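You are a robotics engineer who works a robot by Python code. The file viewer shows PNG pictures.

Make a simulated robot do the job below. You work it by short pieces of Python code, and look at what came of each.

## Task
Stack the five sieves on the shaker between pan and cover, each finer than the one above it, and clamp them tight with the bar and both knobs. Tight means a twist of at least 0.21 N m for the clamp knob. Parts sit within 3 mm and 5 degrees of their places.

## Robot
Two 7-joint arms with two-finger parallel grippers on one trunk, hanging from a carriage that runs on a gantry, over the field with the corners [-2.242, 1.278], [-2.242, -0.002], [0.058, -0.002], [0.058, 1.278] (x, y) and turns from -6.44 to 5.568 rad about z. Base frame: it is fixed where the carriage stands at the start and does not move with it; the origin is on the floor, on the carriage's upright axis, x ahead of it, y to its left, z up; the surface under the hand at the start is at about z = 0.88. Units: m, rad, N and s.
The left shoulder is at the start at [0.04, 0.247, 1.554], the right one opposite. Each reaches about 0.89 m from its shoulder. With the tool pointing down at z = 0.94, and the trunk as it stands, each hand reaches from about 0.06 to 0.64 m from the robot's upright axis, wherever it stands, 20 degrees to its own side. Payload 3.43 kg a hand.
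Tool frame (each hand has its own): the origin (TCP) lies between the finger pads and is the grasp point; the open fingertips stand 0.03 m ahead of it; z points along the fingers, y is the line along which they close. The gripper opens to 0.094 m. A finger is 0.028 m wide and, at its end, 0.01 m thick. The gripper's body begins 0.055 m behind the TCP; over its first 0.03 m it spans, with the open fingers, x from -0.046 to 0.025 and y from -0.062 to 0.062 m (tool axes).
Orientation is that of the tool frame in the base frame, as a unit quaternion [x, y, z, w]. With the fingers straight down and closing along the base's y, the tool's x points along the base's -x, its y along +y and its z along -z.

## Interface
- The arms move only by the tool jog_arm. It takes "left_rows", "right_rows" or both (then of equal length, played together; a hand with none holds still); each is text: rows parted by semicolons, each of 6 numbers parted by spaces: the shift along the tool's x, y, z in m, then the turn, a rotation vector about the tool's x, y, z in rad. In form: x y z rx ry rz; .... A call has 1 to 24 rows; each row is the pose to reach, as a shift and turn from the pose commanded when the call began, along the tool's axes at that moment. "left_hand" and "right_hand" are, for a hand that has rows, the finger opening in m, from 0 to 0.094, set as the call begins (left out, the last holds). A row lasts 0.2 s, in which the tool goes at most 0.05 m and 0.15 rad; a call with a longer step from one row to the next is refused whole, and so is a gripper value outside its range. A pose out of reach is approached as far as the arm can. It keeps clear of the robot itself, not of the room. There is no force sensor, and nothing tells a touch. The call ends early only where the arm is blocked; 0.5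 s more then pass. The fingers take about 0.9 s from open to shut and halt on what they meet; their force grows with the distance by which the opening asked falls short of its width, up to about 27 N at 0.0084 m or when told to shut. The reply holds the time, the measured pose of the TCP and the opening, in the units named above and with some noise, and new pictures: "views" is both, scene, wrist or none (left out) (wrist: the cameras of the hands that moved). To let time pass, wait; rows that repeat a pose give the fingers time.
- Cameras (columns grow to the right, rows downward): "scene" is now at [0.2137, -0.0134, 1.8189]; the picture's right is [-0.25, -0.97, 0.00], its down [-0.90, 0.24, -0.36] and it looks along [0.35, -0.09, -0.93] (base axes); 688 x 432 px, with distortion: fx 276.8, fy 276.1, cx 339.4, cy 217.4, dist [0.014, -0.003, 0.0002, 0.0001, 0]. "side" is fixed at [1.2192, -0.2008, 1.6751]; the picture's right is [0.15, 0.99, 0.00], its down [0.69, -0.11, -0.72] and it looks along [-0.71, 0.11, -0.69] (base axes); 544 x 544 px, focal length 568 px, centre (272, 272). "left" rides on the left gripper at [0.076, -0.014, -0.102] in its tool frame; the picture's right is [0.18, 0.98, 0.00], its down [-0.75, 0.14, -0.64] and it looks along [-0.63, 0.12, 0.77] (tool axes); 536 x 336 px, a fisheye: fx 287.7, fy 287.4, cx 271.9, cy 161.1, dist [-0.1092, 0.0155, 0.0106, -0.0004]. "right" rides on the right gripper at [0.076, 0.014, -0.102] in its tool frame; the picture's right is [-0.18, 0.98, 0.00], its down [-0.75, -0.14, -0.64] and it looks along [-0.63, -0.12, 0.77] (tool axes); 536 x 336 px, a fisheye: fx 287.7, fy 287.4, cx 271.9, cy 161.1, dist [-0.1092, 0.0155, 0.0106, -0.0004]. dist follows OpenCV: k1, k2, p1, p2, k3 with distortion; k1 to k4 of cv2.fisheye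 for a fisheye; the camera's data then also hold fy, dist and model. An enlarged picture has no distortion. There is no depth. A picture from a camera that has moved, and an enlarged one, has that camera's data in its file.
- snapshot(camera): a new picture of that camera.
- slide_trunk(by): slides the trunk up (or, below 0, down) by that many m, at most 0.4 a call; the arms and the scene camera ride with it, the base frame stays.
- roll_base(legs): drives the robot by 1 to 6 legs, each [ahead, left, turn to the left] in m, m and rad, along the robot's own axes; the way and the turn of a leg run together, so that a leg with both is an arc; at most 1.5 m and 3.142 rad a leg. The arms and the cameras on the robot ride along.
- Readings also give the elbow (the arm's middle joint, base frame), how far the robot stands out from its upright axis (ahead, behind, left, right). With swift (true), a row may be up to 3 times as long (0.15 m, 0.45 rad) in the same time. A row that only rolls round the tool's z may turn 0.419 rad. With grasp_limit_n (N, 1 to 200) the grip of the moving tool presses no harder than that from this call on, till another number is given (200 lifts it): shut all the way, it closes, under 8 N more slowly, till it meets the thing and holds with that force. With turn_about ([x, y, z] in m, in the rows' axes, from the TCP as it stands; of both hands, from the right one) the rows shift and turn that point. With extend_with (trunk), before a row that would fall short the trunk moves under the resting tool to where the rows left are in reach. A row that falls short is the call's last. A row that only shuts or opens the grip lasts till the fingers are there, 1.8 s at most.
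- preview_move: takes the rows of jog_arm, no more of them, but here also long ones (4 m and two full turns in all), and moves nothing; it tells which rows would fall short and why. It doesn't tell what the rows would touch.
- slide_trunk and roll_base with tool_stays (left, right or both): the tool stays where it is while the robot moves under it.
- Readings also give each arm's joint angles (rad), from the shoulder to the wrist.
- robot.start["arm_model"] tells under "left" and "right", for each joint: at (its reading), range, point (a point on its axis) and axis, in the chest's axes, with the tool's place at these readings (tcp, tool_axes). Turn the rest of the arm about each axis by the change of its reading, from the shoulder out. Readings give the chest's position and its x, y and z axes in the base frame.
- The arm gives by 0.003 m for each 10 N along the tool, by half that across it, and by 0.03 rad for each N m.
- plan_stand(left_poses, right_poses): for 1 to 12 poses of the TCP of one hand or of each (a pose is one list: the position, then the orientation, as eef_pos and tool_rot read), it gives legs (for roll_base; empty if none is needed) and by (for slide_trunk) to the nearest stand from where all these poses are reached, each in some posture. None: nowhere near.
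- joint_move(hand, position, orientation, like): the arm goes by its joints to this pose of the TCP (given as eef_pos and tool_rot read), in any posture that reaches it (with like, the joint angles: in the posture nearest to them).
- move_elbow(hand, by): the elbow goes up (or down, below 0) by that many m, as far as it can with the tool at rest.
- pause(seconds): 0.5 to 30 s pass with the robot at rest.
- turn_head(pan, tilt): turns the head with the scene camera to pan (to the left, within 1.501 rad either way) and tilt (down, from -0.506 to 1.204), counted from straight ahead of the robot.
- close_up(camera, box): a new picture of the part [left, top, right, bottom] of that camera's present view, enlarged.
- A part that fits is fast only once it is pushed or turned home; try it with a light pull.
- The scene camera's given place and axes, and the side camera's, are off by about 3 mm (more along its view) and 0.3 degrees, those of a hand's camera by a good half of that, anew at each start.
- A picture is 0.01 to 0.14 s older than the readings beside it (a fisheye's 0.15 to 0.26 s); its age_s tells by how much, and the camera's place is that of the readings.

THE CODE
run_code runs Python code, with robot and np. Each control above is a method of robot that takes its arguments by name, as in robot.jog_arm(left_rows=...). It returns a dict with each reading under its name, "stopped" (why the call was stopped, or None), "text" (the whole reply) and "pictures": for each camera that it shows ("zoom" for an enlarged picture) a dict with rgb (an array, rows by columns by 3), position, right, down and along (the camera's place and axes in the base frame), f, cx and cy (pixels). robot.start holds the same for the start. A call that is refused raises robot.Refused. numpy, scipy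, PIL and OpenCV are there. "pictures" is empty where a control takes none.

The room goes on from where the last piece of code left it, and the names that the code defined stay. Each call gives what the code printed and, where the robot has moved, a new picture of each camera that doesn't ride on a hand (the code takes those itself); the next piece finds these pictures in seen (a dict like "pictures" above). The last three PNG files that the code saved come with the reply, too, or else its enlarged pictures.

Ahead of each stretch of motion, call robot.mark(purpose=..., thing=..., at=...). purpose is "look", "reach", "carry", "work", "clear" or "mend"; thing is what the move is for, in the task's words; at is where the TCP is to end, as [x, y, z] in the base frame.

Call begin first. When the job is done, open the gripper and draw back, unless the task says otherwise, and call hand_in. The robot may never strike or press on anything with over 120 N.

Request:
begin()

```text
The code runs in /workdir/runs/start0.
time_s: 0.0
left_eef_pos: [0.6336, 0.0969, 1.2436]
left_tool_rot: [0.001, 1.0, -0.001, 0.0]
left_gripper_width: 0.0939
left_joint angles: [0.78, -0.202, -0.079, 1.121, -0.253, -1.929, 0.436]
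left_elbow: [0.2946, 0.1755, 1.3407]
right_eef_pos: [0.5463, -0.349, 0.9995]
right_tool_rot: [0.0, 1.0, 0.0, 0.0]
right_gripper_width: 0.0938
right_joint angles: [0.387, 0.077, 0.188, 1.087, 0.01, -1.482, -0.215]
right_elbow: [0.1986, -0.2786, 1.2523]
trunk travel left (down, up): [-0.707, 0.074]
robot x, y, heading: [0.0014, 0.0037, 0.004]
stands out: [0.685, 0.094, 0.314, 0.413]
chest position: [-0.0005, 0.0006, 1.5534]
chest axes: [[1.0, 0.0, 0.0], [0.0, 1.0, 0.0], [0.0, 0.0, 1.0]]
head pan, tilt: [-0.258, 1.204]
at 0 s; pictures: scene, side
```

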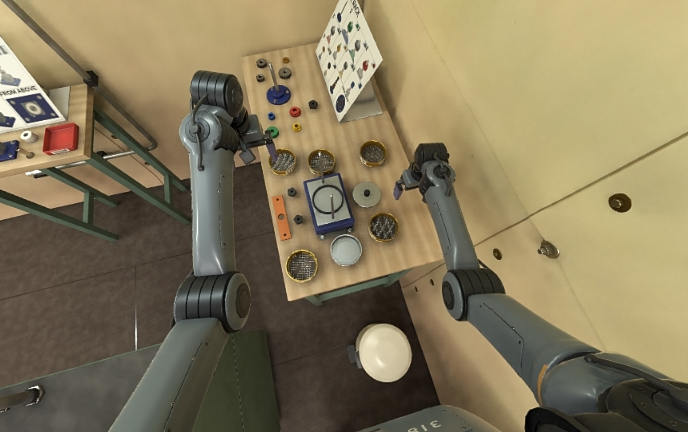

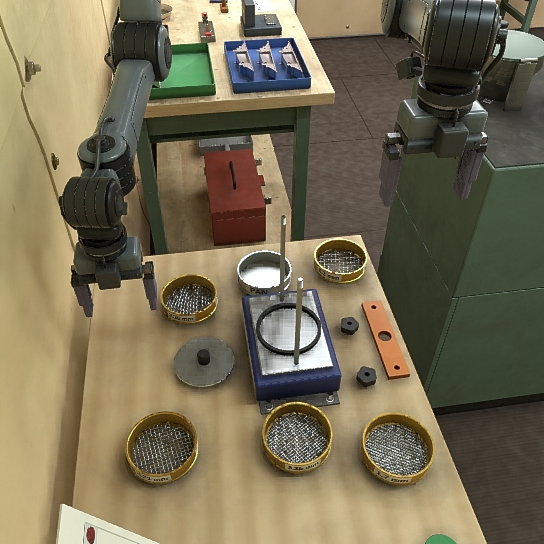

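```python
import numpy as np, cv2, json
from PIL import Image
print(robot.start.keys())
for k,v in robot.start.items():
    if k not in('pictures',): print(k, v)
for k,p in robot.start['pictures'].items():
    print(k,{a:b for a,b in p.items() if a!='rgb'})
r=robot.close_up(camera='side',box=[110,390,220,500]); print(r['text'])
r=robot.close_up(camera='side',box=[245,385,355,495])
r=robot.close_up(camera='side',box=[345,395,455,505])
```

```text
dict_keys(['stopped', 'text', 'time_s', 'left_eef_pos', 'left_tool_rot', 'left_gripper_width', 'left_joint angles', 'left_elbow', 'right_eef_pos', 'right_tool_rot', 'right_gripper_width', 'right_joint angles', 'right_elbow', 'trunk travel left (down, up)', 'robot x, y, heading', 'stands out', 'chest position', 'chest axes', 'head pan, tilt', 'pictures', 'arm_model'])
stopped None
text time_s: 0.0
left_eef_pos: [0.6336, 0.0969, 1.2436]
left_tool_rot: [0.001, 1.0, -0.001, 0.0]
left_gripper_width: 0.0939
left_joint angles: [0.78, -0.202, -0.079, 1.121, -0.253, -1.929, 0.436]
left_elbow: [0.2946, 0.1755, 1.3407]
right_eef_pos: [0.5463, -0.349, 0.9995]
right_tool_rot: [0.0, 1.0, 0.0, 0.0]
right_gripper_width: 0.0938
right_joint angles: [0.387, 0.077, 0.188, 1.087, 0.01, -1.482, -0.215]
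right_elbow: [0.1986, -0.2786, 1.2523]
trunk travel left (down, up): [-0.707, 0.074]
robot x, y, heading: [0.0014, 0.0037, 0.004]
stands out: [0.685, 0.094, 0.314, 0.413]
chest position: [-0.0005, 0.0006, 1.5534]
chest axes: [[1.0, 0.0, 0.0], [0.0, 1.0, 0.0], [0.0, 0.0, 1.0]]
head pan, tilt: [-0.258, 1.204]
time_s 0.0
left_eef_pos [0.6336, 0.0969, 1.2436]
left_tool_rot [0.001, 1.0, -0.001, 0.0]
left_gripper_width 0.0939
left_joint angles [0.78, -0.202, -0.079, 1.121, -0.253, -1.929, 0.436]
left_elbow [0.2946, 0.1755, 1.3407]
right_eef_pos [0.5463, -0.349, 0.9995]
right_tool_rot [0.0, 1.0, 0.0, 0.0]
right_gripper_width 0.0938
right_joint angles [0.387, 0.077, 0.188, 1.087, 0.01, -1.482, -0.215]
right_elbow [0.1986, -0.2786, 1.2523]
trunk travel left (down, up) [-0.707, 0.074]
robot x, y, heading [0.0014, 0.0037, 0.004]
stands out [0.685, 0.094, 0.314, 0.413]
chest position [-0.0005, 0.0006, 1.5534]
chest axes [[1.0, 0.0, 0.0], [0.0, 1.0, 0.0], [0.0, 0.0, 1.0]]
head pan, tilt [-0.258, 1.204]
arm_model {'left': {'at': [0.78051, -0.20263, -0.07837, 1.12033, -0.25307, -1.92772, 0.43651], 'range': [[-1.15192, 2.96706], [-0.40143, 2.56563], [-2.56563, 2.56563], [0.03491, 2.51327], [-1.46608, 1.46608], [-2.00713, 2.00713], [-3.00197, 3.00197]], 'point': [[0.04, 0.1732, 0.0], [0.04, 0.2462, 0.0], [0.11, 0.2257, -0.0707], [0.2953, 0.1756, -0.2135], [0.5678, 0.1266, -0.147], [0.6342, 0.0957, -0.1197], [0.6342, 0.0957, -0.1747]], 'axis': [[0.0, -1.0, 0.0], [0.7106, 0.0, 0.7036], [-0.6892, 0.2013, 0.6961], [-0.1968, -0.9765, 0.0875], [-0.3168, 0.1478, 0.9369], [-0.4228, -0.9062, 0.0], [-0.0001, 0.0, 1.0]], 'slides': [False, False, False, False, False, False, False], 'tcp': [0.6342, 0.0957, -0.3097], 'tool_axes': [[-1.0, 0.0001, -0.0001], [0.0001, 1.0, 0.0], [0.0001, 0.0, -1.0]]}, 'right':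 {'at': [0.38764, 0.07679, 0.18937, 1.08734, 0.01012, -1.48196, -0.21415], 'range': [[-1.15192, 2.96706], [-0.40143, 2.56563], [-2.56563, 2.56563], [0.03491, 2.51327], [-1.46608, 1.46608], [-2.00713, 2.00713], [-3.00197, 3.00197]], 'point': [[0.04, -0.1732, 0.0], [0.04, -0.2462, 0.0], [0.0783, -0.254, -0.0938], [0.1959, -0.278, -0.3007], [0.4693, -0.3345, -0.3569], [0.5454, -0.3511, -0.3639], [0.5454, -0.351, -0.4189]], 'axis': [[0.0, -1.0, 0.0], [-0.9258, 0.0, -0.3779], [0.3768, -0.0766, -0.9231], [-0.2027, -0.9792, -0.0015], [-0.0865, 0.0194, -0.9961], [-0.2126, -0.9771, -0.0006], [0.0001, 0.0005, -1.0]], 'slides': [False, False, False, False, False, False, False], 'tcp': [0.5454, -0.351, -0.5539], 'tool_axes': [[-1.0, 0.0001, -0.0001], [0.0001, 1.0, 0.0005], [0.0001, 0.0005, -1.0]]}}
scene {'position': array([ 0.2137, -0.0134,  1.8189]), 'right': array([-0.2546, -0.967 ,  0.    ]), 'down': array([-0.903 ,  0.2378, -0.3578]), 'along': array([ 0.346 , -0.0911, -0.9338]), 'f': 276.8, 'cx': 339.4, 'cy': 217.4, 'fy': 276.1, 'dist': array([ 0.014 , -0.003 ,  0.0002,  0.0001,  0.    ]), 'model': 'radial', 'age_s': 0.048}
right {'position': array([ 0.4697, -0.3341,  1.1018]), 'right': array([ 0.1848,  0.9828, -0.    ]), 'down': array([ 0.7531, -0.1416,  0.6424]), 'along': array([ 0.6314, -0.1187, -0.7663]), 'f': 287.7, 'cx': 271.9, 'cy': 161.1, 'fy': 287.4, 'dist': array([-0.1092,  0.0155,  0.0106, -0.0004]), 'model': 'fisheye', 'age_s': 0.208}
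left {'position': array([0.5577, 0.082 , 1.3458]), 'right': array([-1.863e-01,  9.825e-01, -8.000e-04]), 'down': array([0.7528, 0.1433, 0.6424]), 'along': array([ 0.6312,  0.1191, -0.7664]), 'f': 287.7, 'cx': 271.9, 'cy': 161.1, 'fy': 287.4, 'dist': array([-0.1092,  0.0155,  0.0106, -0.0004]), 'model': 'fisheye', 'age_s': 0.241}
side {'position': array([ 1.2192, -0.2008,  1.6751]), 'right': array([0.1529, 0.9882, 0.    ]), 'down': array([ 0.6866, -0.1063, -0.7192]), 'along': array([-0.7107,  0.11  , -0.6948]), 'f': 568.4, 'cx': 272.0, 'cy': 272.0, 'age_s': 0.109}
4.95 times; it has an f, cx and cy of its own
at 0 s; pictures: 002_zoom.png, 003_zoom.png, 004_zoom.png
```

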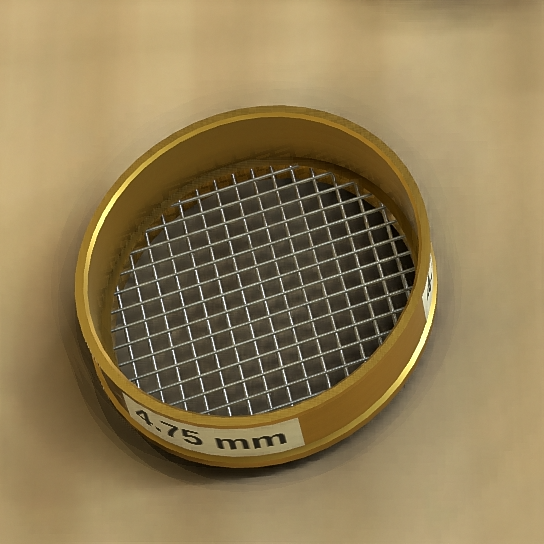

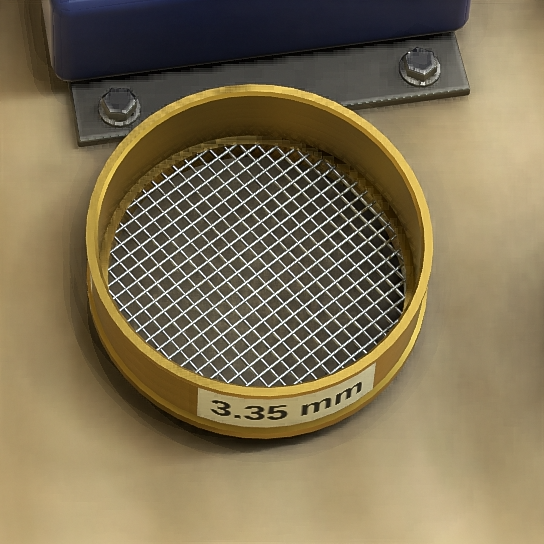

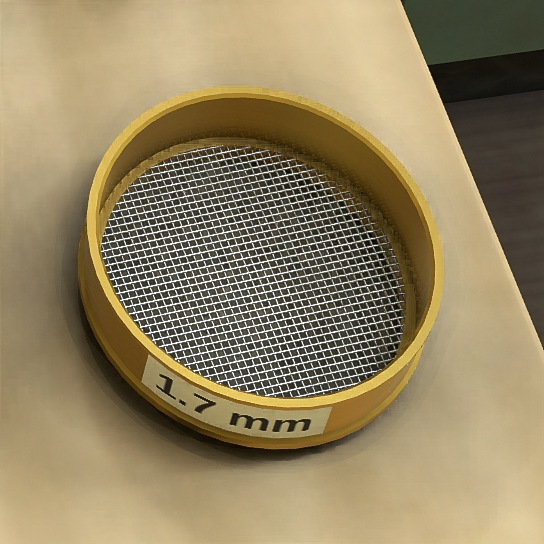

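```python
Z={}
def zoom(name,cam,box):
    r=robot.close_up(camera=cam,box=box)
    p=r['pictures']['zoom']; Z[name]=p
    return p
p=zoom('s_a','side',[144,255,234,345])
p=zoom('s_b','side',[296,215,386,305])
p=zoom('s_pan','side',[220,228,310,318])
print({a:b for a,b in p.items() if a!='rgb'})
```

```text
{'position': array([ 1.2192, -0.2008,  1.6751]), 'right': array([0.1529, 0.9882, 0.    ]), 'down': array([ 0.6866, -0.1063, -0.7192]), 'along': array([-0.7107,  0.11  , -0.6948]), 'f': 3435.8, 'cx': 314.3, 'cy': 266.0, 'age_s': 0.109}
at 0 s; pictures: 005_zoom.png, 006_zoom.png, 007_zoom.png
```

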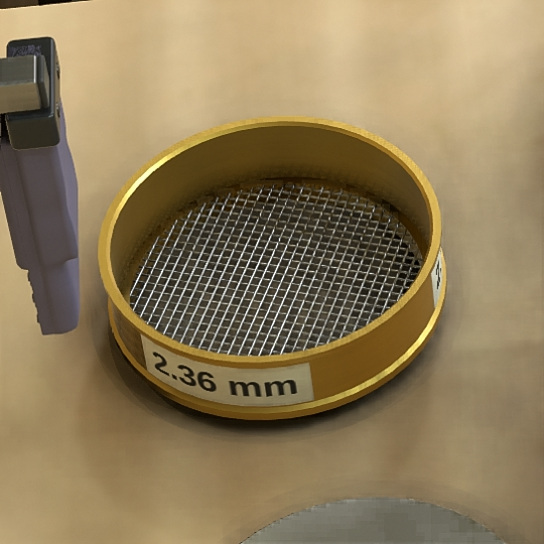

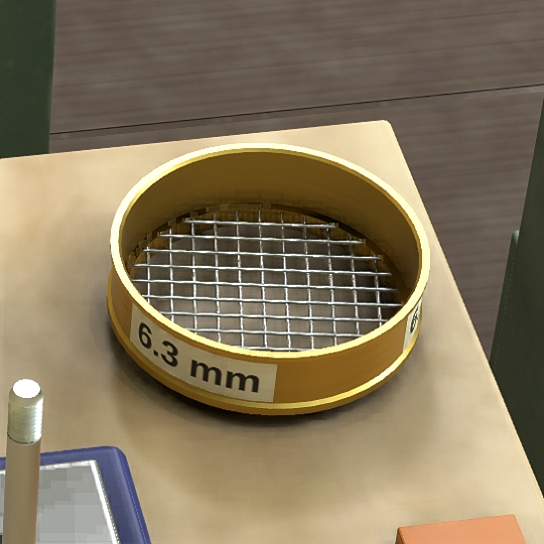

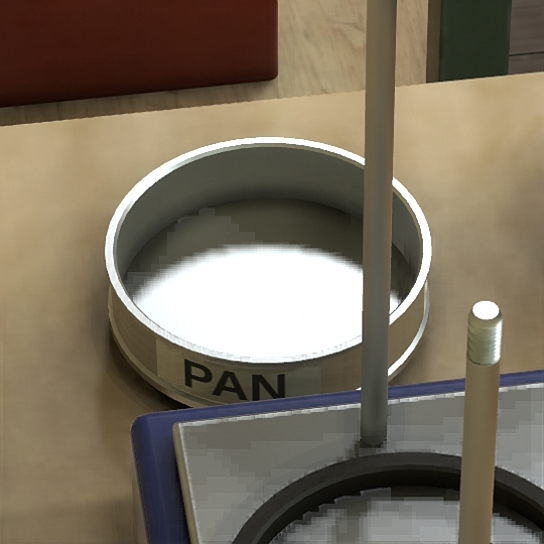

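```python
p=zoom('s_shaker','side',[190,205,400,415])
p=zoom('s_cover','side',[160,315,250,405])
p=zoom('s_bar','side',[325,290,425,390])
```

```text
at 0 s; pictures: 008_zoom.png, 009_zoom.png, 010_zoom.png
```

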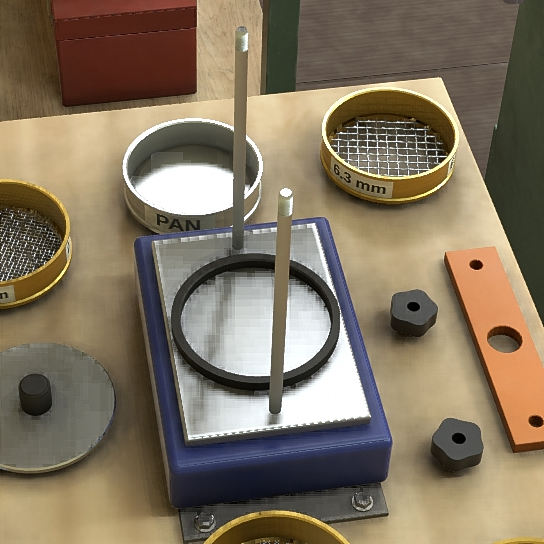

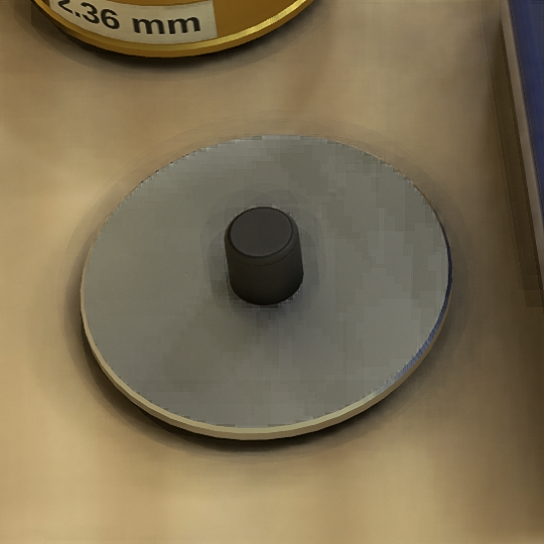

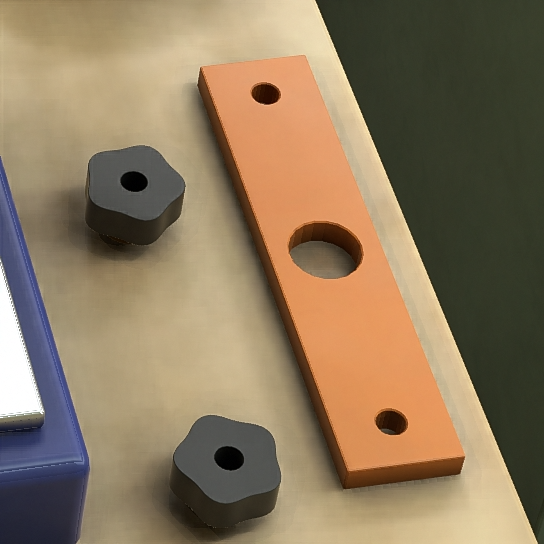

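```python
p=zoom('c_all','scene',[230,130,450,310])
p=zoom('c_shaker','scene',[280,160,400,250])
p=zoom('c_sign','scene',[230,0,420,140])
print(p['rgb'].shape)
```

```text
(433, 688, 3)
at 0 s; pictures: 011_zoom.png, 012_zoom.png, 013_zoom.png
```

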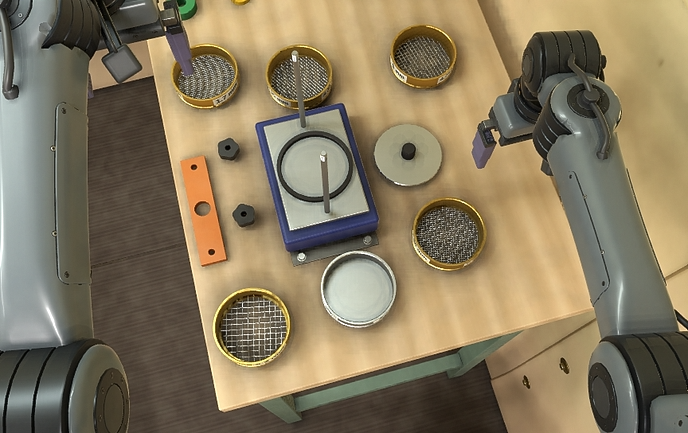

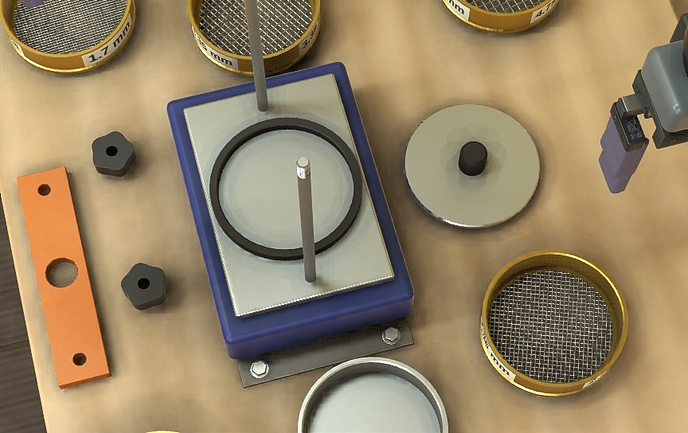

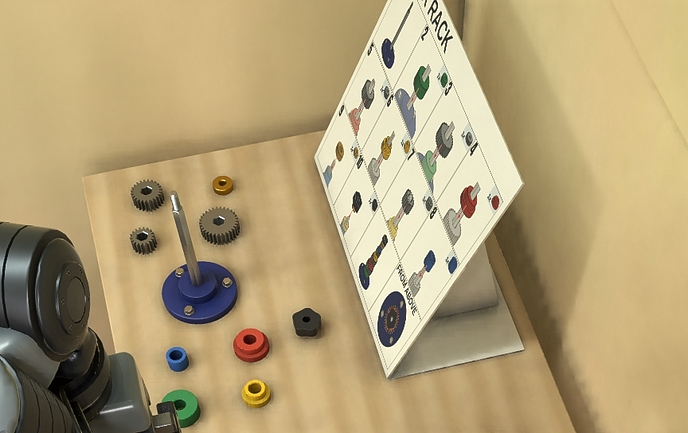

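```python
def save(p,name,scale=1):
    im=Image.fromarray(np.asarray(p['rgb'] if isinstance(p,dict) else p).astype(np.uint8))
    if scale!=1: im=im.resize((int(im.width*scale),int(im.height*scale)),Image.LANCZOS)
    im.save(name+'.png')
pl=robot.snapshot(camera='left')['pictures']['left']
pr=robot.snapshot(camera='right')['pictures']['right']
save(pl,'l0',2);save(pr,'r0',2)
```

```text
at 0 s; pictures: l0.png, r0.png
```

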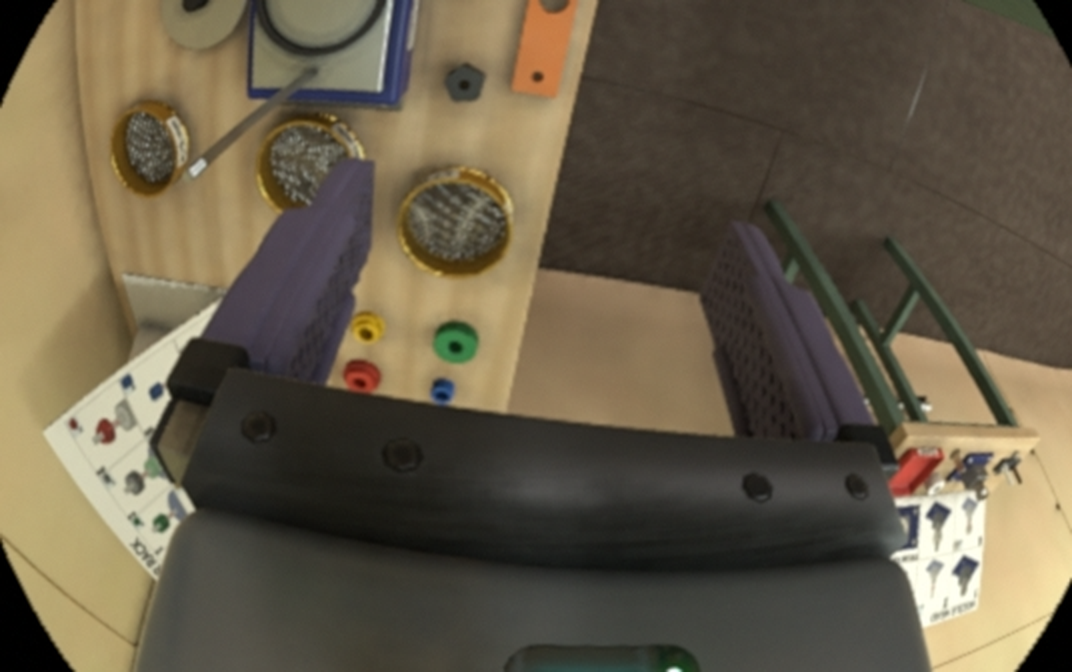

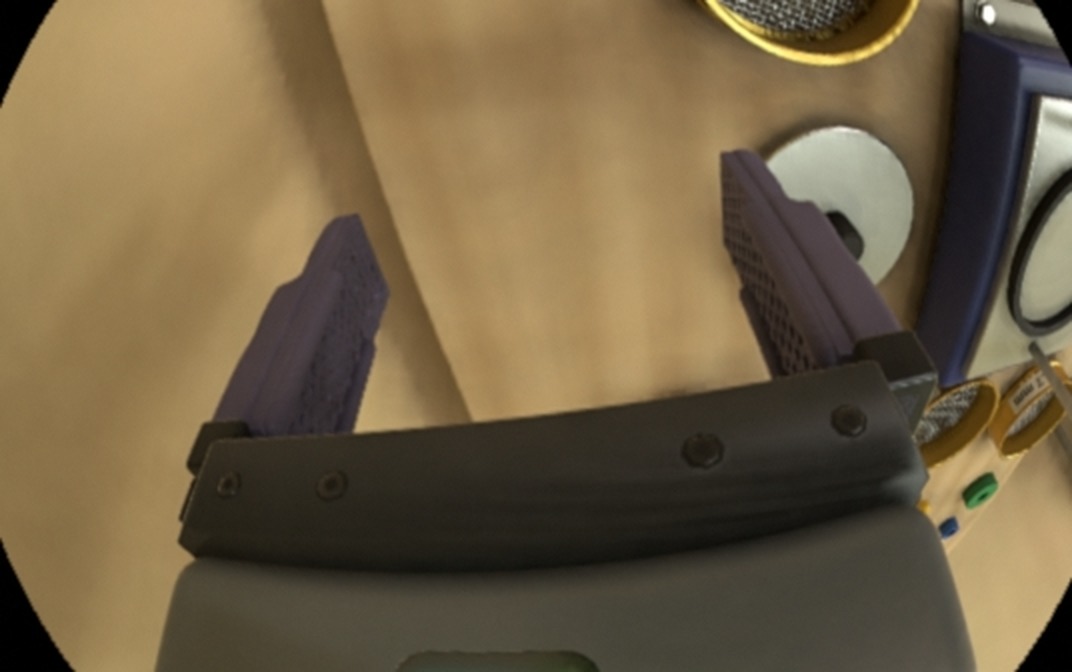

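```python
def ray(p,u,v):
    f=p['f'];fy=p.get('fy',f)
    x=(u-p['cx'])/f;y=(v-p['cy'])/fy
    m=p.get('model')
    if m=='fisheye':
        K=np.array([[f,0,p['cx']],[0,fy,p['cy']],[0,0,1.]])
        x,y=cv2.fisheye.undistortPoints(np.array([[[u,v]]],float),K,np.array(p['dist'],float))[0,0]
    elif m=='radial':
        K=np.array([[f,0,p['cx']],[0,fy,p['cy']],[0,0,1.]])
        x,y=cv2.undistortPoints(np.array([[[u,v]]],float),K,np.array(p['dist'],float))[0,0]
    d=x*np.array(p['right'])+y*np.array(p['down'])+np.array(p['along'])
    return np.array(p['position'],float),d/np.linalg.norm(d)
def proj(p,X):
    X=np.atleast_2d(np.array(X,float))-np.array(p['position'])
    c=np.stack([X@np.array(p['right']),X@np.array(p['down']),X@np.array(p['along'])],1)
    f=p['f'];fy=p.get('fy',f);m=p.get('model')
    if m=='fisheye':
        r=np.hypot(c[:,0],c[:,1]);th=np.arctan2(r,c[:,2]);k=p['dist']
        td=th*(1+k[0]*th**2+k[1]*th**4+k[2]*th**6+k[3]*th**8)
        s=td/np.maximum(r,1e-12);x=c[:,0]*s;y=c[:,1]*s
    else:
        x=c[:,0]/c[:,2];y=c[:,1]/c[:,2]
        if m=='radial':
            k1,k2,p1,p2,k3=p['dist'];r2=x*x+y*y;g=1+k1*r2+k2*r2**2+k3*r2**3
            x,y=x*g+2*p1*x*y+p2*(r2+2*x*x),y*g+p1*(r2+2*y*y)+2*p2*x*y
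    return np.stack([x*f+p['cx'],y*fy+p['cy']],1)
def onz(p,u,v,z):
    o,d=ray(p,u,v);return o+d*(z-o[2])/d[2]
def tri(*obs):
    A=np.zeros((3,3));b=np.zeros(3);R=[]
    for p,u,v in obs:
        o,d=ray(p,u,v);M=np.eye(3)-np.outer(d,d);A+=M;b+=M@o;R.append((o,M))
    X=np.linalg.solve(A,b)
    return X,[float(np.linalg.norm(M@(X-o))) for o,M in R]
np.set_printoptions(precision=4,suppress=True)
s=Z['s_shaker'];c=Z['c_shaker'];ca=Z['c_all']
print('rod near top',tri((s,242,30),(c,303,161)))
print('rod far top',tri((s,286,192),(ca,295,53)))
print('rod near base',tri((s,237,248),(c,309,277)))
print('rod far base',tri((s,275,411),(c,263,107)))
b=Z['s_bar']
print('bar hole near',tri((b,265,93),(c,80,359)))
print('bar hole far',tri((b,391,421),(c,44,190)))
print('bar mid',tri((b,326,250),(c,62,272)))
print('knob near',tri((b,134,181),(c,143,284)))
print('knob far',tri((b,229,458),(c,112,151)))
print('cover knob',tri((Z['s_cover'],261,231),(c,474,154)))
print('ring',tri((s,255,316),(c,286,187)))
print('table corner',tri((Z['s_b'],389,121),(ca,220,410)))
p=zoom('s_ring','side',[240,280,340,380])
p=zoom('s_rod1','side',[238,200,328,290])
p=zoom('c_ring','scene',[270,160,385,232])
```

```text
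rod near top (array([ 0.543 , -0.078 ,  1.1297]), [0.00041013957339368476, 0.00041013957339372715])
rod far top (array([ 0.6818, -0.0777,  1.1304]), [0.0008089010791865773, 0.0008089010791865633])
rod near base (array([ 0.5437, -0.0781,  0.9415]), [0.00116748320501501, 0.0011674832050150195])
rod far base (array([ 0.683 , -0.078 ,  0.9424]), [0.0008977088897406699, 0.0008977088897406566])
bar hole near (array([0.5421, 0.0959, 0.8942]), [0.0005856140174761085, 0.0005856140174761613])
bar hole far (array([0.6815, 0.0965, 0.8947]), [0.0013060082328473128, 0.0013060082328473234])
bar mid (array([0.6122, 0.0961, 0.8943]), [0.0006365650336221366, 0.0006365650336221031])
knob near (array([0.583 , 0.0387, 0.9053]), [0.0009715414270303912, 0.0009715414270304391])
knob far (array([0.695 , 0.0394, 0.9059]), [0.0010669178916589595, 0.0010669178916589332])
cover knob (array([ 0.6182, -0.2241,  0.9155]), [0.0003960173345701287, 0.00039601733457017655])
ring (array([ 0.612 , -0.0782,  0.9496]), [0.0008020443571706076, 0.0008020443571706346])
table corner (array([0.3236, 0.1297, 0.8818]), [0.0006665495428416395, 0.0006665495428416499])
at 0 s; pictures: 016_zoom.png, 017_zoom.png, 018_zoom.png
```

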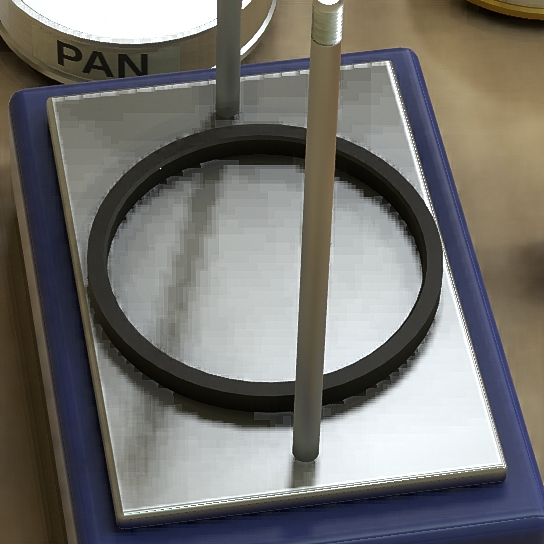

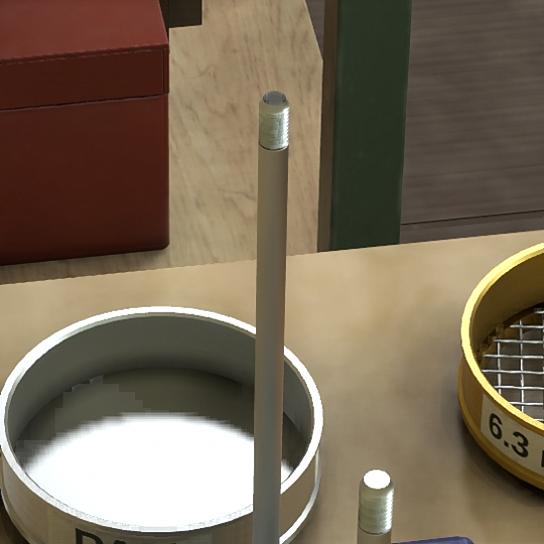

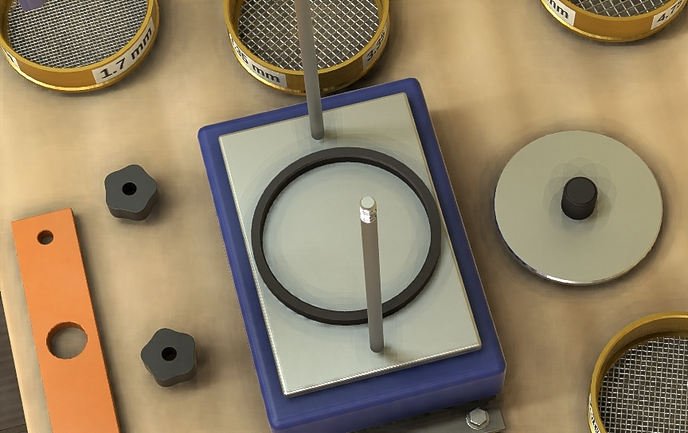

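```python
from scipy.optimize import least_squares
from scipy.ndimage import map_coordinates, gaussian_filter
def circ(c,r,n=90,a0=0,a1=2*np.pi):
    a=np.linspace(a0,a1,n,endpoint=False)
    return np.stack([c[0]+r*np.cos(a),c[1]+r*np.sin(a),np.full(n,c[2])],1)
def overlay(p,curves,scale=2,pts=[]):
    im=cv2.resize(np.asarray(p['rgb']).astype(np.uint8),None,fx=scale,fy=scale,interpolation=cv2.INTER_CUBIC)
    cols=[(255,0,0),(0,255,0),(0,255,255),(255,0,255),(0,0,255),(255,255,0)]
    for i,C in enumerate(curves):
        for u,v in proj(p,C):
            cv2.circle(im,(int(round((u+.5)*scale-.5)),int(round((v+.5)*scale-.5))),1,cols[i%6],-1)
    for X in pts:
        u,v=proj(p,X)[0]
        cv2.drawMarker(im,(int(round((u+.5)*scale-.5)),int(round((v+.5)*scale-.5))),(255,0,0),cv2.MARKER_CROSS,10,1)
    return im
def zoom_at(name,cam,X,mag=6):
    base=robot.snapshot(camera=cam)['pictures'][cam]
    u,v=proj(base,X)[0];h,w=base['rgb'].shape[:2]
    bw,bh=w/mag,h/mag
    l=min(max(u-bw/2,0),w-bw);t=min(max(v-bh/2,0),h-bh)
    return zoom(name,cam,[int(l),int(t),int(l+bw),int(t+bh)])
init={'1.7':((ca,206,74),(None,)),}
side0=robot.start['pictures']['side'];scene0=robot.start['pictures']['scene']
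guess={'pan':tri((ca,359,289),(side0,264.5,269))[0],
'1.7':tri((ca,206,74),(side0,398,443))[0],
'2.36':tri((ca,450,233),(side0,189,295))[0],
'3.35':tri((ca,300,74),(side0,297,434))[0],
'4.75':tri((ca,423,55),(side0,161,443))[0],
'6.3':tri((ca,252,326),(side0,340,256))[0]}
for k,g in guess.items():
    print(k,g)
    zoom_at('S'+k,'side',g,5);zoom_at('C'+k,'scene',g,6)
for k in ['pan','2.36']:
    a=overlay(Z['S'+k],[circ(guess[k],0.045)],1);b_=overlay(Z['C'+k],[circ(guess[k],0.045)],1)
    H=max(a.shape[0],b_.shape[0]);im=np.zeros((H,a.shape[1]+b_.shape[1],3),np.uint8);im[:a.shape[0],:a.shape[1]]=a;im[:b_.shape[0],a.shape[1]:]=b_
    save(im,'o'+k,1.4)
```

```text
pan [ 0.4298 -0.0937  0.9137]
1.7 [0.8266 0.0477 0.9143]
2.36 [ 0.4763 -0.242   0.9127]
3.35 [ 0.7892 -0.096   0.9137]
4.75 [ 0.7735 -0.2954  0.9139]
6.3 [0.4167 0.0604 0.9145]
at 0 s; pictures: opan.png, o2.36.png
```

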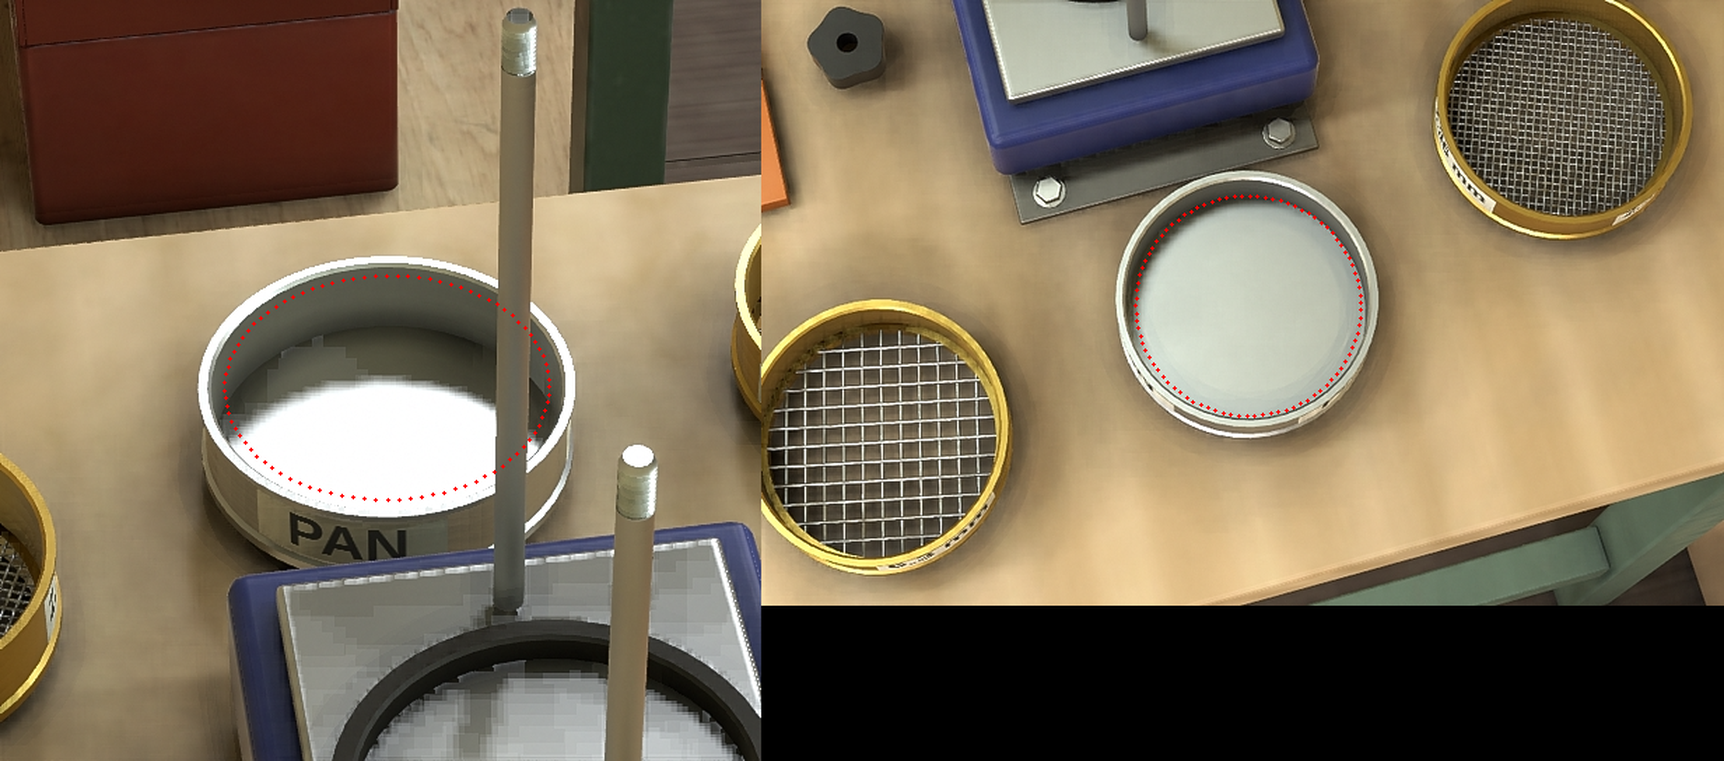

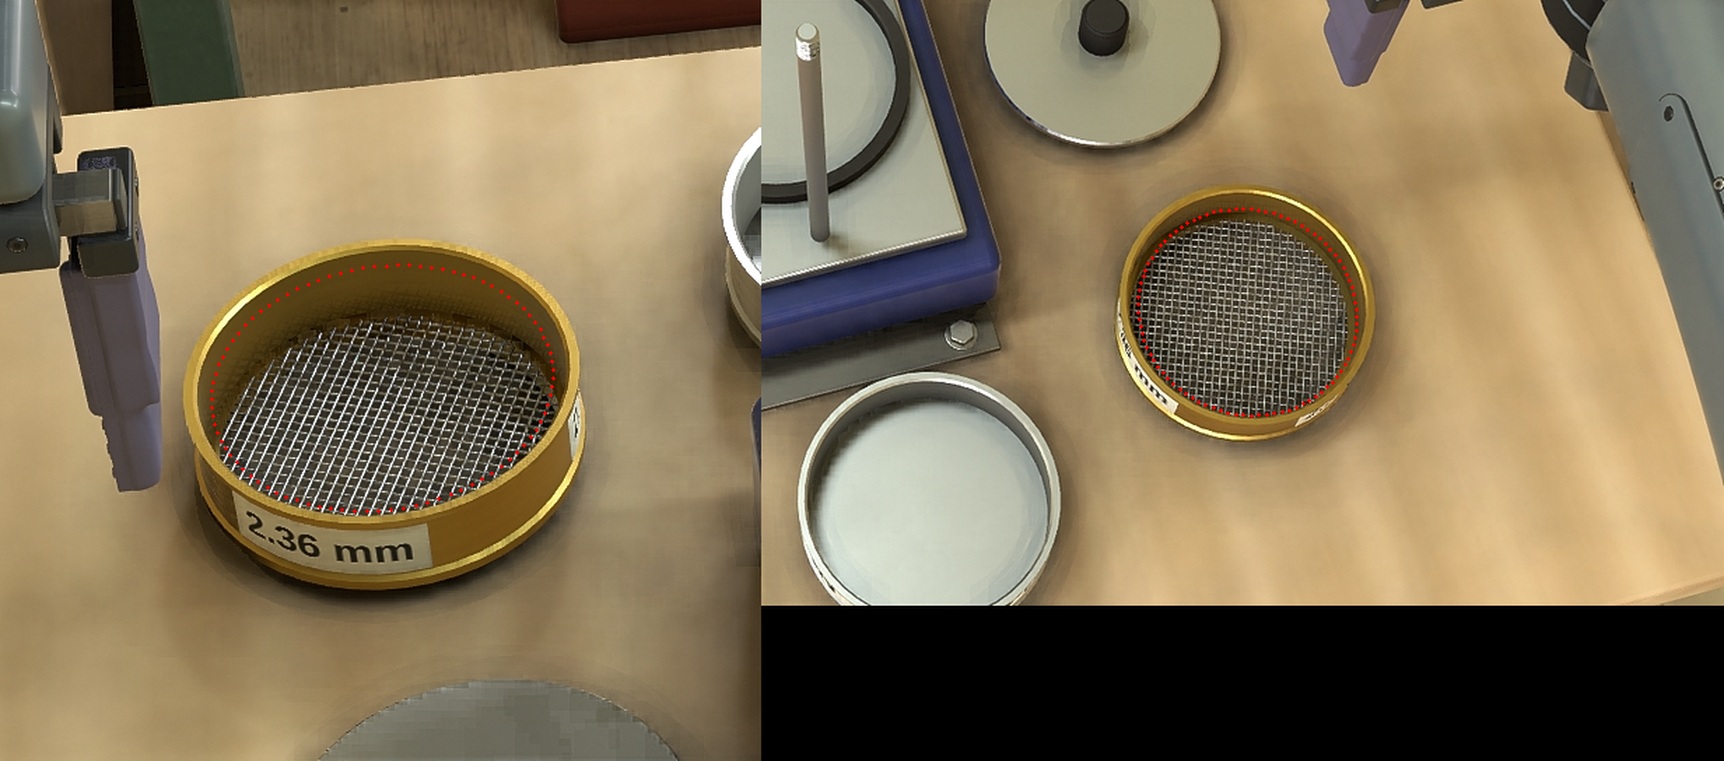

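```python
def edge_pts(p,C,c,win,sign=0,sig=0.8):
    im=gaussian_filter(np.asarray(p['rgb']).astype(float),(sig,sig,0))
    uv=proj(p,C);C2=C+(C-np.array(c))*np.array([1,1,0])*0.01;n=proj(p,C2)-uv
    t=np.gradient(uv,axis=0);nn=np.stack([t[:,1],-t[:,0]],1);nn/=np.linalg.norm(nn,axis=1)[:,None]
    nn*=np.sign((nn*n).sum(1))[:,None]
    s=np.arange(-win,win+.01,0.25);out=[];W=[]
    h,w=im.shape[:2]
    for q,m in zip(uv,nn):
        P=q+s[:,None]*m
        if P.min()<1 or P[:,0].max()>w-2 or P[:,1].max()>h-2: out.append(q);W.append(0);continue
        v=np.stack([map_coordinates(im[...,k],[P[:,1],P[:,0]],order=1) for k in range(3)],1)
        d=np.gradient(v,axis=0)*4
        g=np.linalg.norm(d,axis=1) if sign==0 else sign*d.sum(1)/1.7
        i=np.argmax(g);out.append(P[i]);W.append(1.0 if (0<i<len(s)-1 and g[i]>3) else 0)
    return np.array(out),np.array(W),nn
def fit_rim(pics,c,r,fix={},wins=(7,4,2.5),radii=None,n=120,arcs=None):
    # params x,y,z,r,(t)
    x=np.array([*c,r],float);free=[i for i in range(4) if i not in fix]
    for i,v in fix.items(): x[i]=v
    for win in wins:
        data=[]
        for j,p in enumerate(pics):
            a0,a1=(0,2*np.pi) if arcs is None else arcs[j]
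            e,w,nn=edge_pts(p,circ(x[:3],x[3],n,a0,a1),x[:3],win);data.append((p,e,w,nn,a0,a1))
        def res(y):
            z=x.copy();z[free]=y
            return np.concatenate([((proj(p,circ(z[:3],z[3],n,a0,a1))-e)*nn).sum(1)*w for p,e,w,nn,a0,a1 in data])
        s=least_squares(res,x[free],loss='cauchy',f_scale=0.7,x_scale=0.001);x[free]=s.x
    return x,float(np.median(np.abs(s.fun[s.fun!=0])))
def pair(a,b_):
    H=max(a.shape[0],b_.shape[0]);im=np.zeros((H,a.shape[1]+b_.shape[1],3),np.uint8);im[:a.shape[0],:a.shape[1]]=a;im[:b_.shape[0],a.shape[1]:]=b_;return im
rim={}
for k,g in guess.items():
    xi,e=fit_rim([Z['S'+k],Z['C'+k]],g+[0,0,0.001],0.049,wins=(5,4,2.5))
    xo,e2=fit_rim([Z['S'+k],Z['C'+k]],xi[:3],0.052,wins=(3,2.5))
    print(k,xi,round(e,2),xo,round(e2,2));rim[k]=(xi,xo)
for k in ['pan','3.35']:
    xi,xo=rim[k]
    cs=[circ(xi[:3],xi[3]),circ(xo[:3],xo[3])]
    save(pair(overlay(Z['S'+k],cs,2)[150:900,150:950],overlay(Z['C'+k],cs,2)[150:700,400:1000]),'o'+k)
a=zoom('gl','side',[350,0,544,220]);b_=zoom('gr','side',[30,130,220,330])
save(pair(a['rgb'],b_['rgb']),'grip',1.5)
print([onz(scene0,u,v,0) for u,v in [(400,283),(437,400)]])
```

```text
pan [ 0.4317 -0.0936  0.9163  0.0493] 0.42 [ 0.4323 -0.0939  0.9171  0.0523] 0.25
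1.7 [0.8274 0.048  0.9155 0.0489] 0.75 [0.8278 0.0471 0.9156 0.0521] 0.22
2.36 [ 0.478  -0.2412  0.9176  0.049 ] 0.3 [ 0.4781 -0.2417  0.9179  0.0521] 0.26
3.35 [ 0.7893 -0.095   0.916   0.0502] 0.8 [ 0.7886 -0.0949  0.9154  0.0514] 0.74
4.75 [ 0.7752 -0.2958  0.919   0.0484] 0.29 [ 0.775  -0.2959  0.9195  0.0519] 0.32
6.3 [0.4172 0.061  0.9156 0.0495] 0.51 [0.4174 0.0608 0.9158 0.0522] 0.31
[array([ 0.3497, -0.4528,  0.    ]), array([-0.3092, -0.439 ,  0.    ])]
at 0 s; pictures: opan.png, o3.35.png, grip.png
```

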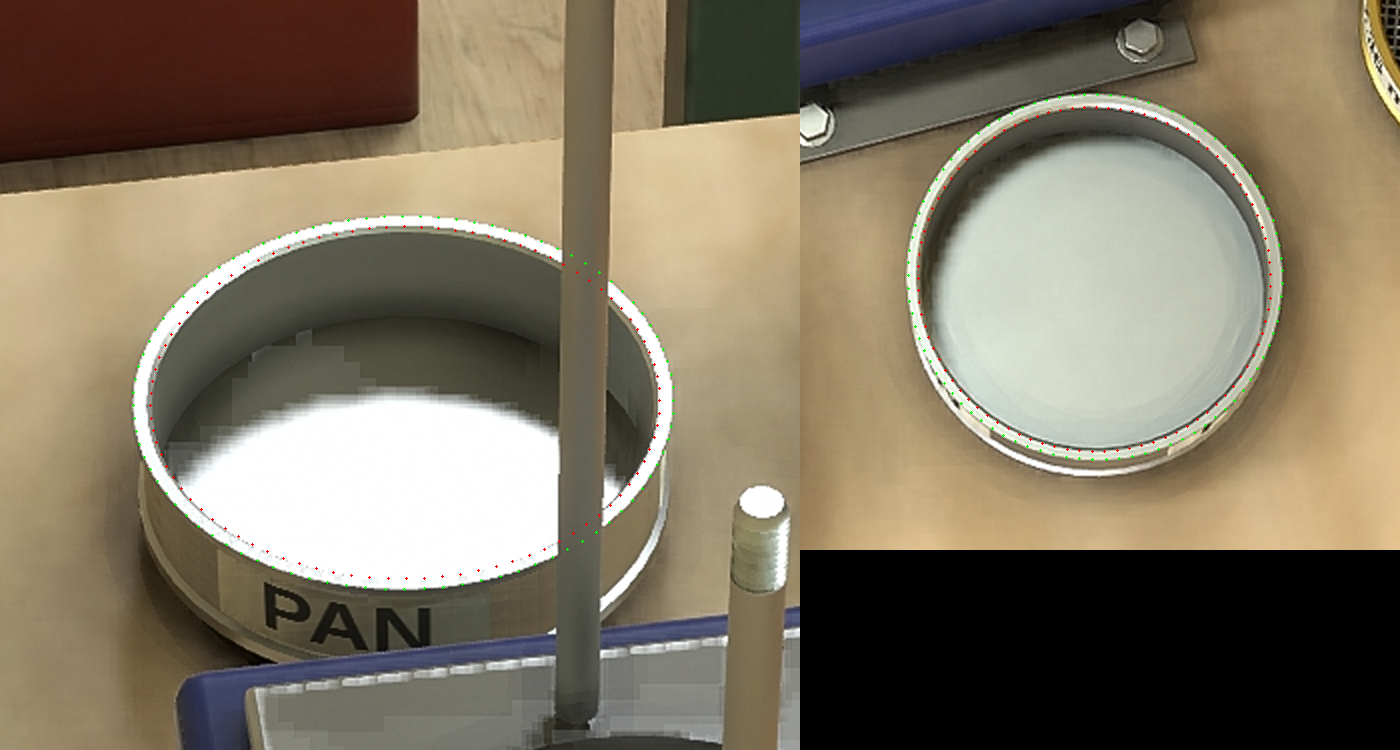

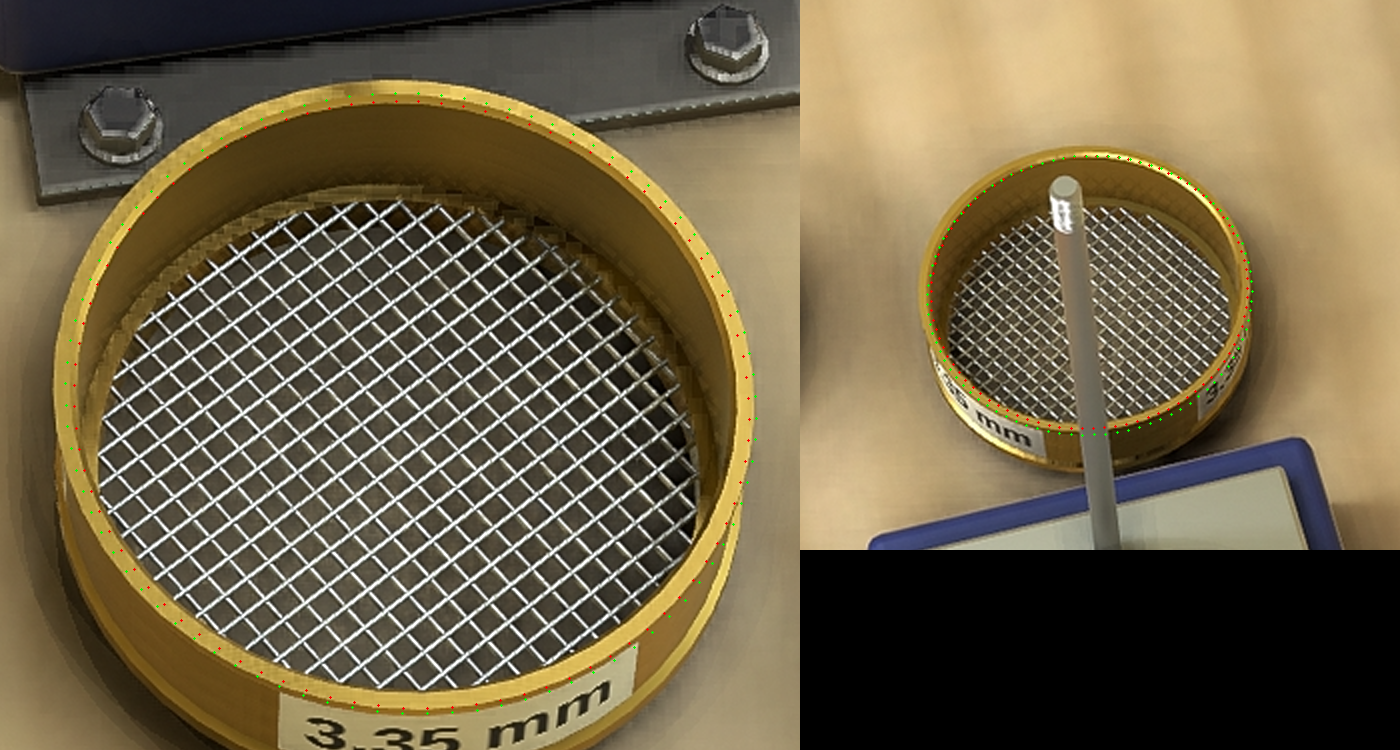

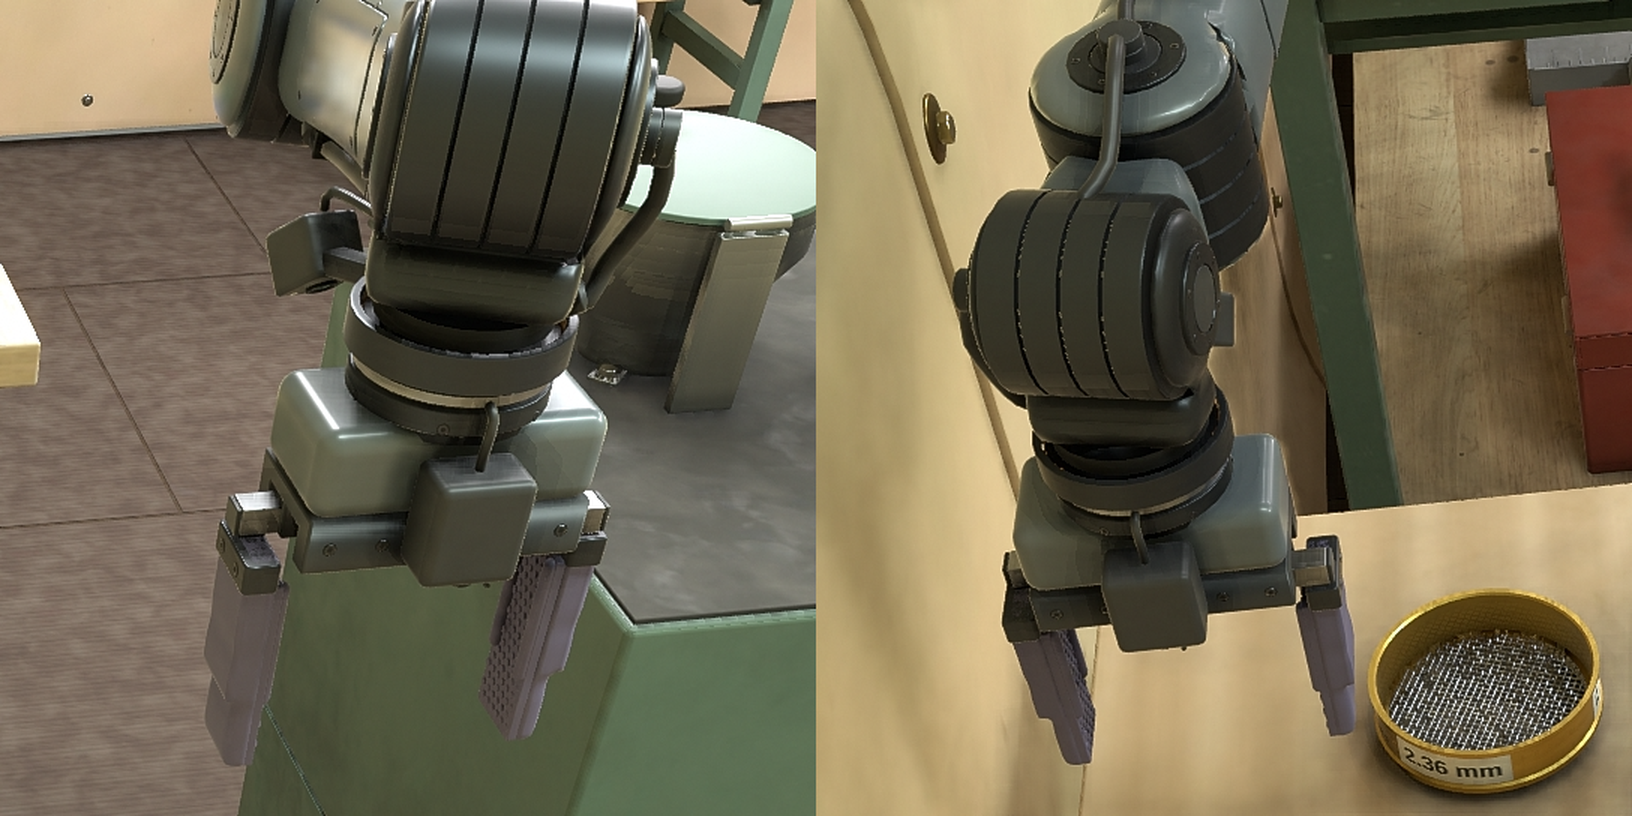

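```python
from scipy.spatial.transform import Rotation as Rot
R0=np.diag([-1.,1,-1])
def Ry(psi): return Rot.from_euler('z',psi,degrees=True).as_matrix()@R0
def quat(R): return [float(v) for v in Rot.from_matrix(R).as_quat()]
def pose(p,psi): return [float(v) for v in p]+quat(Ry(psi))
RG=0.0503
def gp(hand,c,psi,z):
    s=1 if hand=='left' else -1
    p=np.array([c[0],c[1],z])+s*RG*Ry(psi)[:,1];return p
AM=robot.start['arm_model']
def fk(hand,q,chest=(0,0,1.5534),th=0):
    m=AM[hand];R=np.eye(3);t=np.zeros(3);pts=[];axes=[]
    for i in range(7):
        a=np.array(m['axis'][i]);a/=np.linalg.norm(a);p=np.array(m['point'][i])
        pts.append(R@p+t);axes.append(R@a)
        Ri=Rot.from_rotvec(a*(q[i]-m['at'][i])).as_matrix()
        t=R@(p-Ri@p)+t;R=R@Ri
    Rc=Rot.from_euler('z',th).as_matrix();c=np.array(chest)
    return Rc@(R@np.array(m['tcp'])+t)+c,Rc@R@np.array(m['tool_axes']).T,np.array(pts)@Rc.T+c
def ik(hand,p,R,chest,th,q0=None,w=0.002):
    m=AM[hand];rg=np.array(m['range']);q0=np.array(m['at']) if q0 is None else np.array(q0)
    def f(q):
        P,Q,_=fk(hand,q,chest,th)
        return np.r_[P-p,0.3*Rot.from_matrix(Q@R.T).as_rotvec(),w*(q-q0)]
    s=least_squares(f,np.clip(q0,rg[:,0]+.04,rg[:,1]-.04),bounds=(rg[:,0]+.03,rg[:,1]-.03))
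    return s.x,np.linalg.norm(s.fun[:6])
C0=np.array([0.6125,-0.078])
cen={k:v[1][:2] for k,v in rim.items()}
L=[pose(gp('left',cen['1.7'],75,0.93),75),pose(gp('left',C0,-12,1.02),-12)]
Rr=[pose(gp('right',cen['pan'],0,0.93),0),pose(gp('right',C0,12,0.99),12),pose(gp('right',cen['2.36'],0,0.93),0)]
print(robot.plan_stand(left_poses=L,right_poses=Rr)['text'])
print(robot.plan_stand(left_poses=L+[pose(gp('left',cen['3.35'],0,0.93),0)],right_poses=Rr)['text'])
R2=[pose(gp('right',cen['3.35'],0,0.93),0),pose(gp('right',cen['4.75'],-60,0.93),-60),pose(gp('right',C0,12,1.09),12)]
print(robot.plan_stand(right_poses=R2)['text'])
print(robot.plan_stand(left_poses=L,right_poses=Rr+R2)['text'])
print(fk('right',robot.start['right_joint angles']))
```

```text
legs: [[0.0582, 0.0, 0.0], [0.0, 0.0, -0.262]]
by: -0.3
legs: None
by: None
legs: [[0.0582, 0.0, 0.0], [0.0, 0.0, 0.524]]
by: -0.4
legs: None
by: None
(array([ 0.545 , -0.3508,  0.9991]), array([[-1.    , -0.0021, -0.001 ],
       [-0.0021,  1.    , -0.0001],
       [ 0.001 , -0.0001, -1.    ]]), array([[ 0.04  , -0.1732,  1.5534],
       [ 0.04  , -0.2462,  1.5534],
       [ 0.0782, -0.254 ,  1.4596],
       [ 0.1957, -0.278 ,  1.2526],
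       [ 0.4691, -0.3342,  1.1961],
       [ 0.5452, -0.3507,  1.1891],
       [ 0.5452, -0.3507,  1.1341]]))
at 0 s; pictures: scene, side
```

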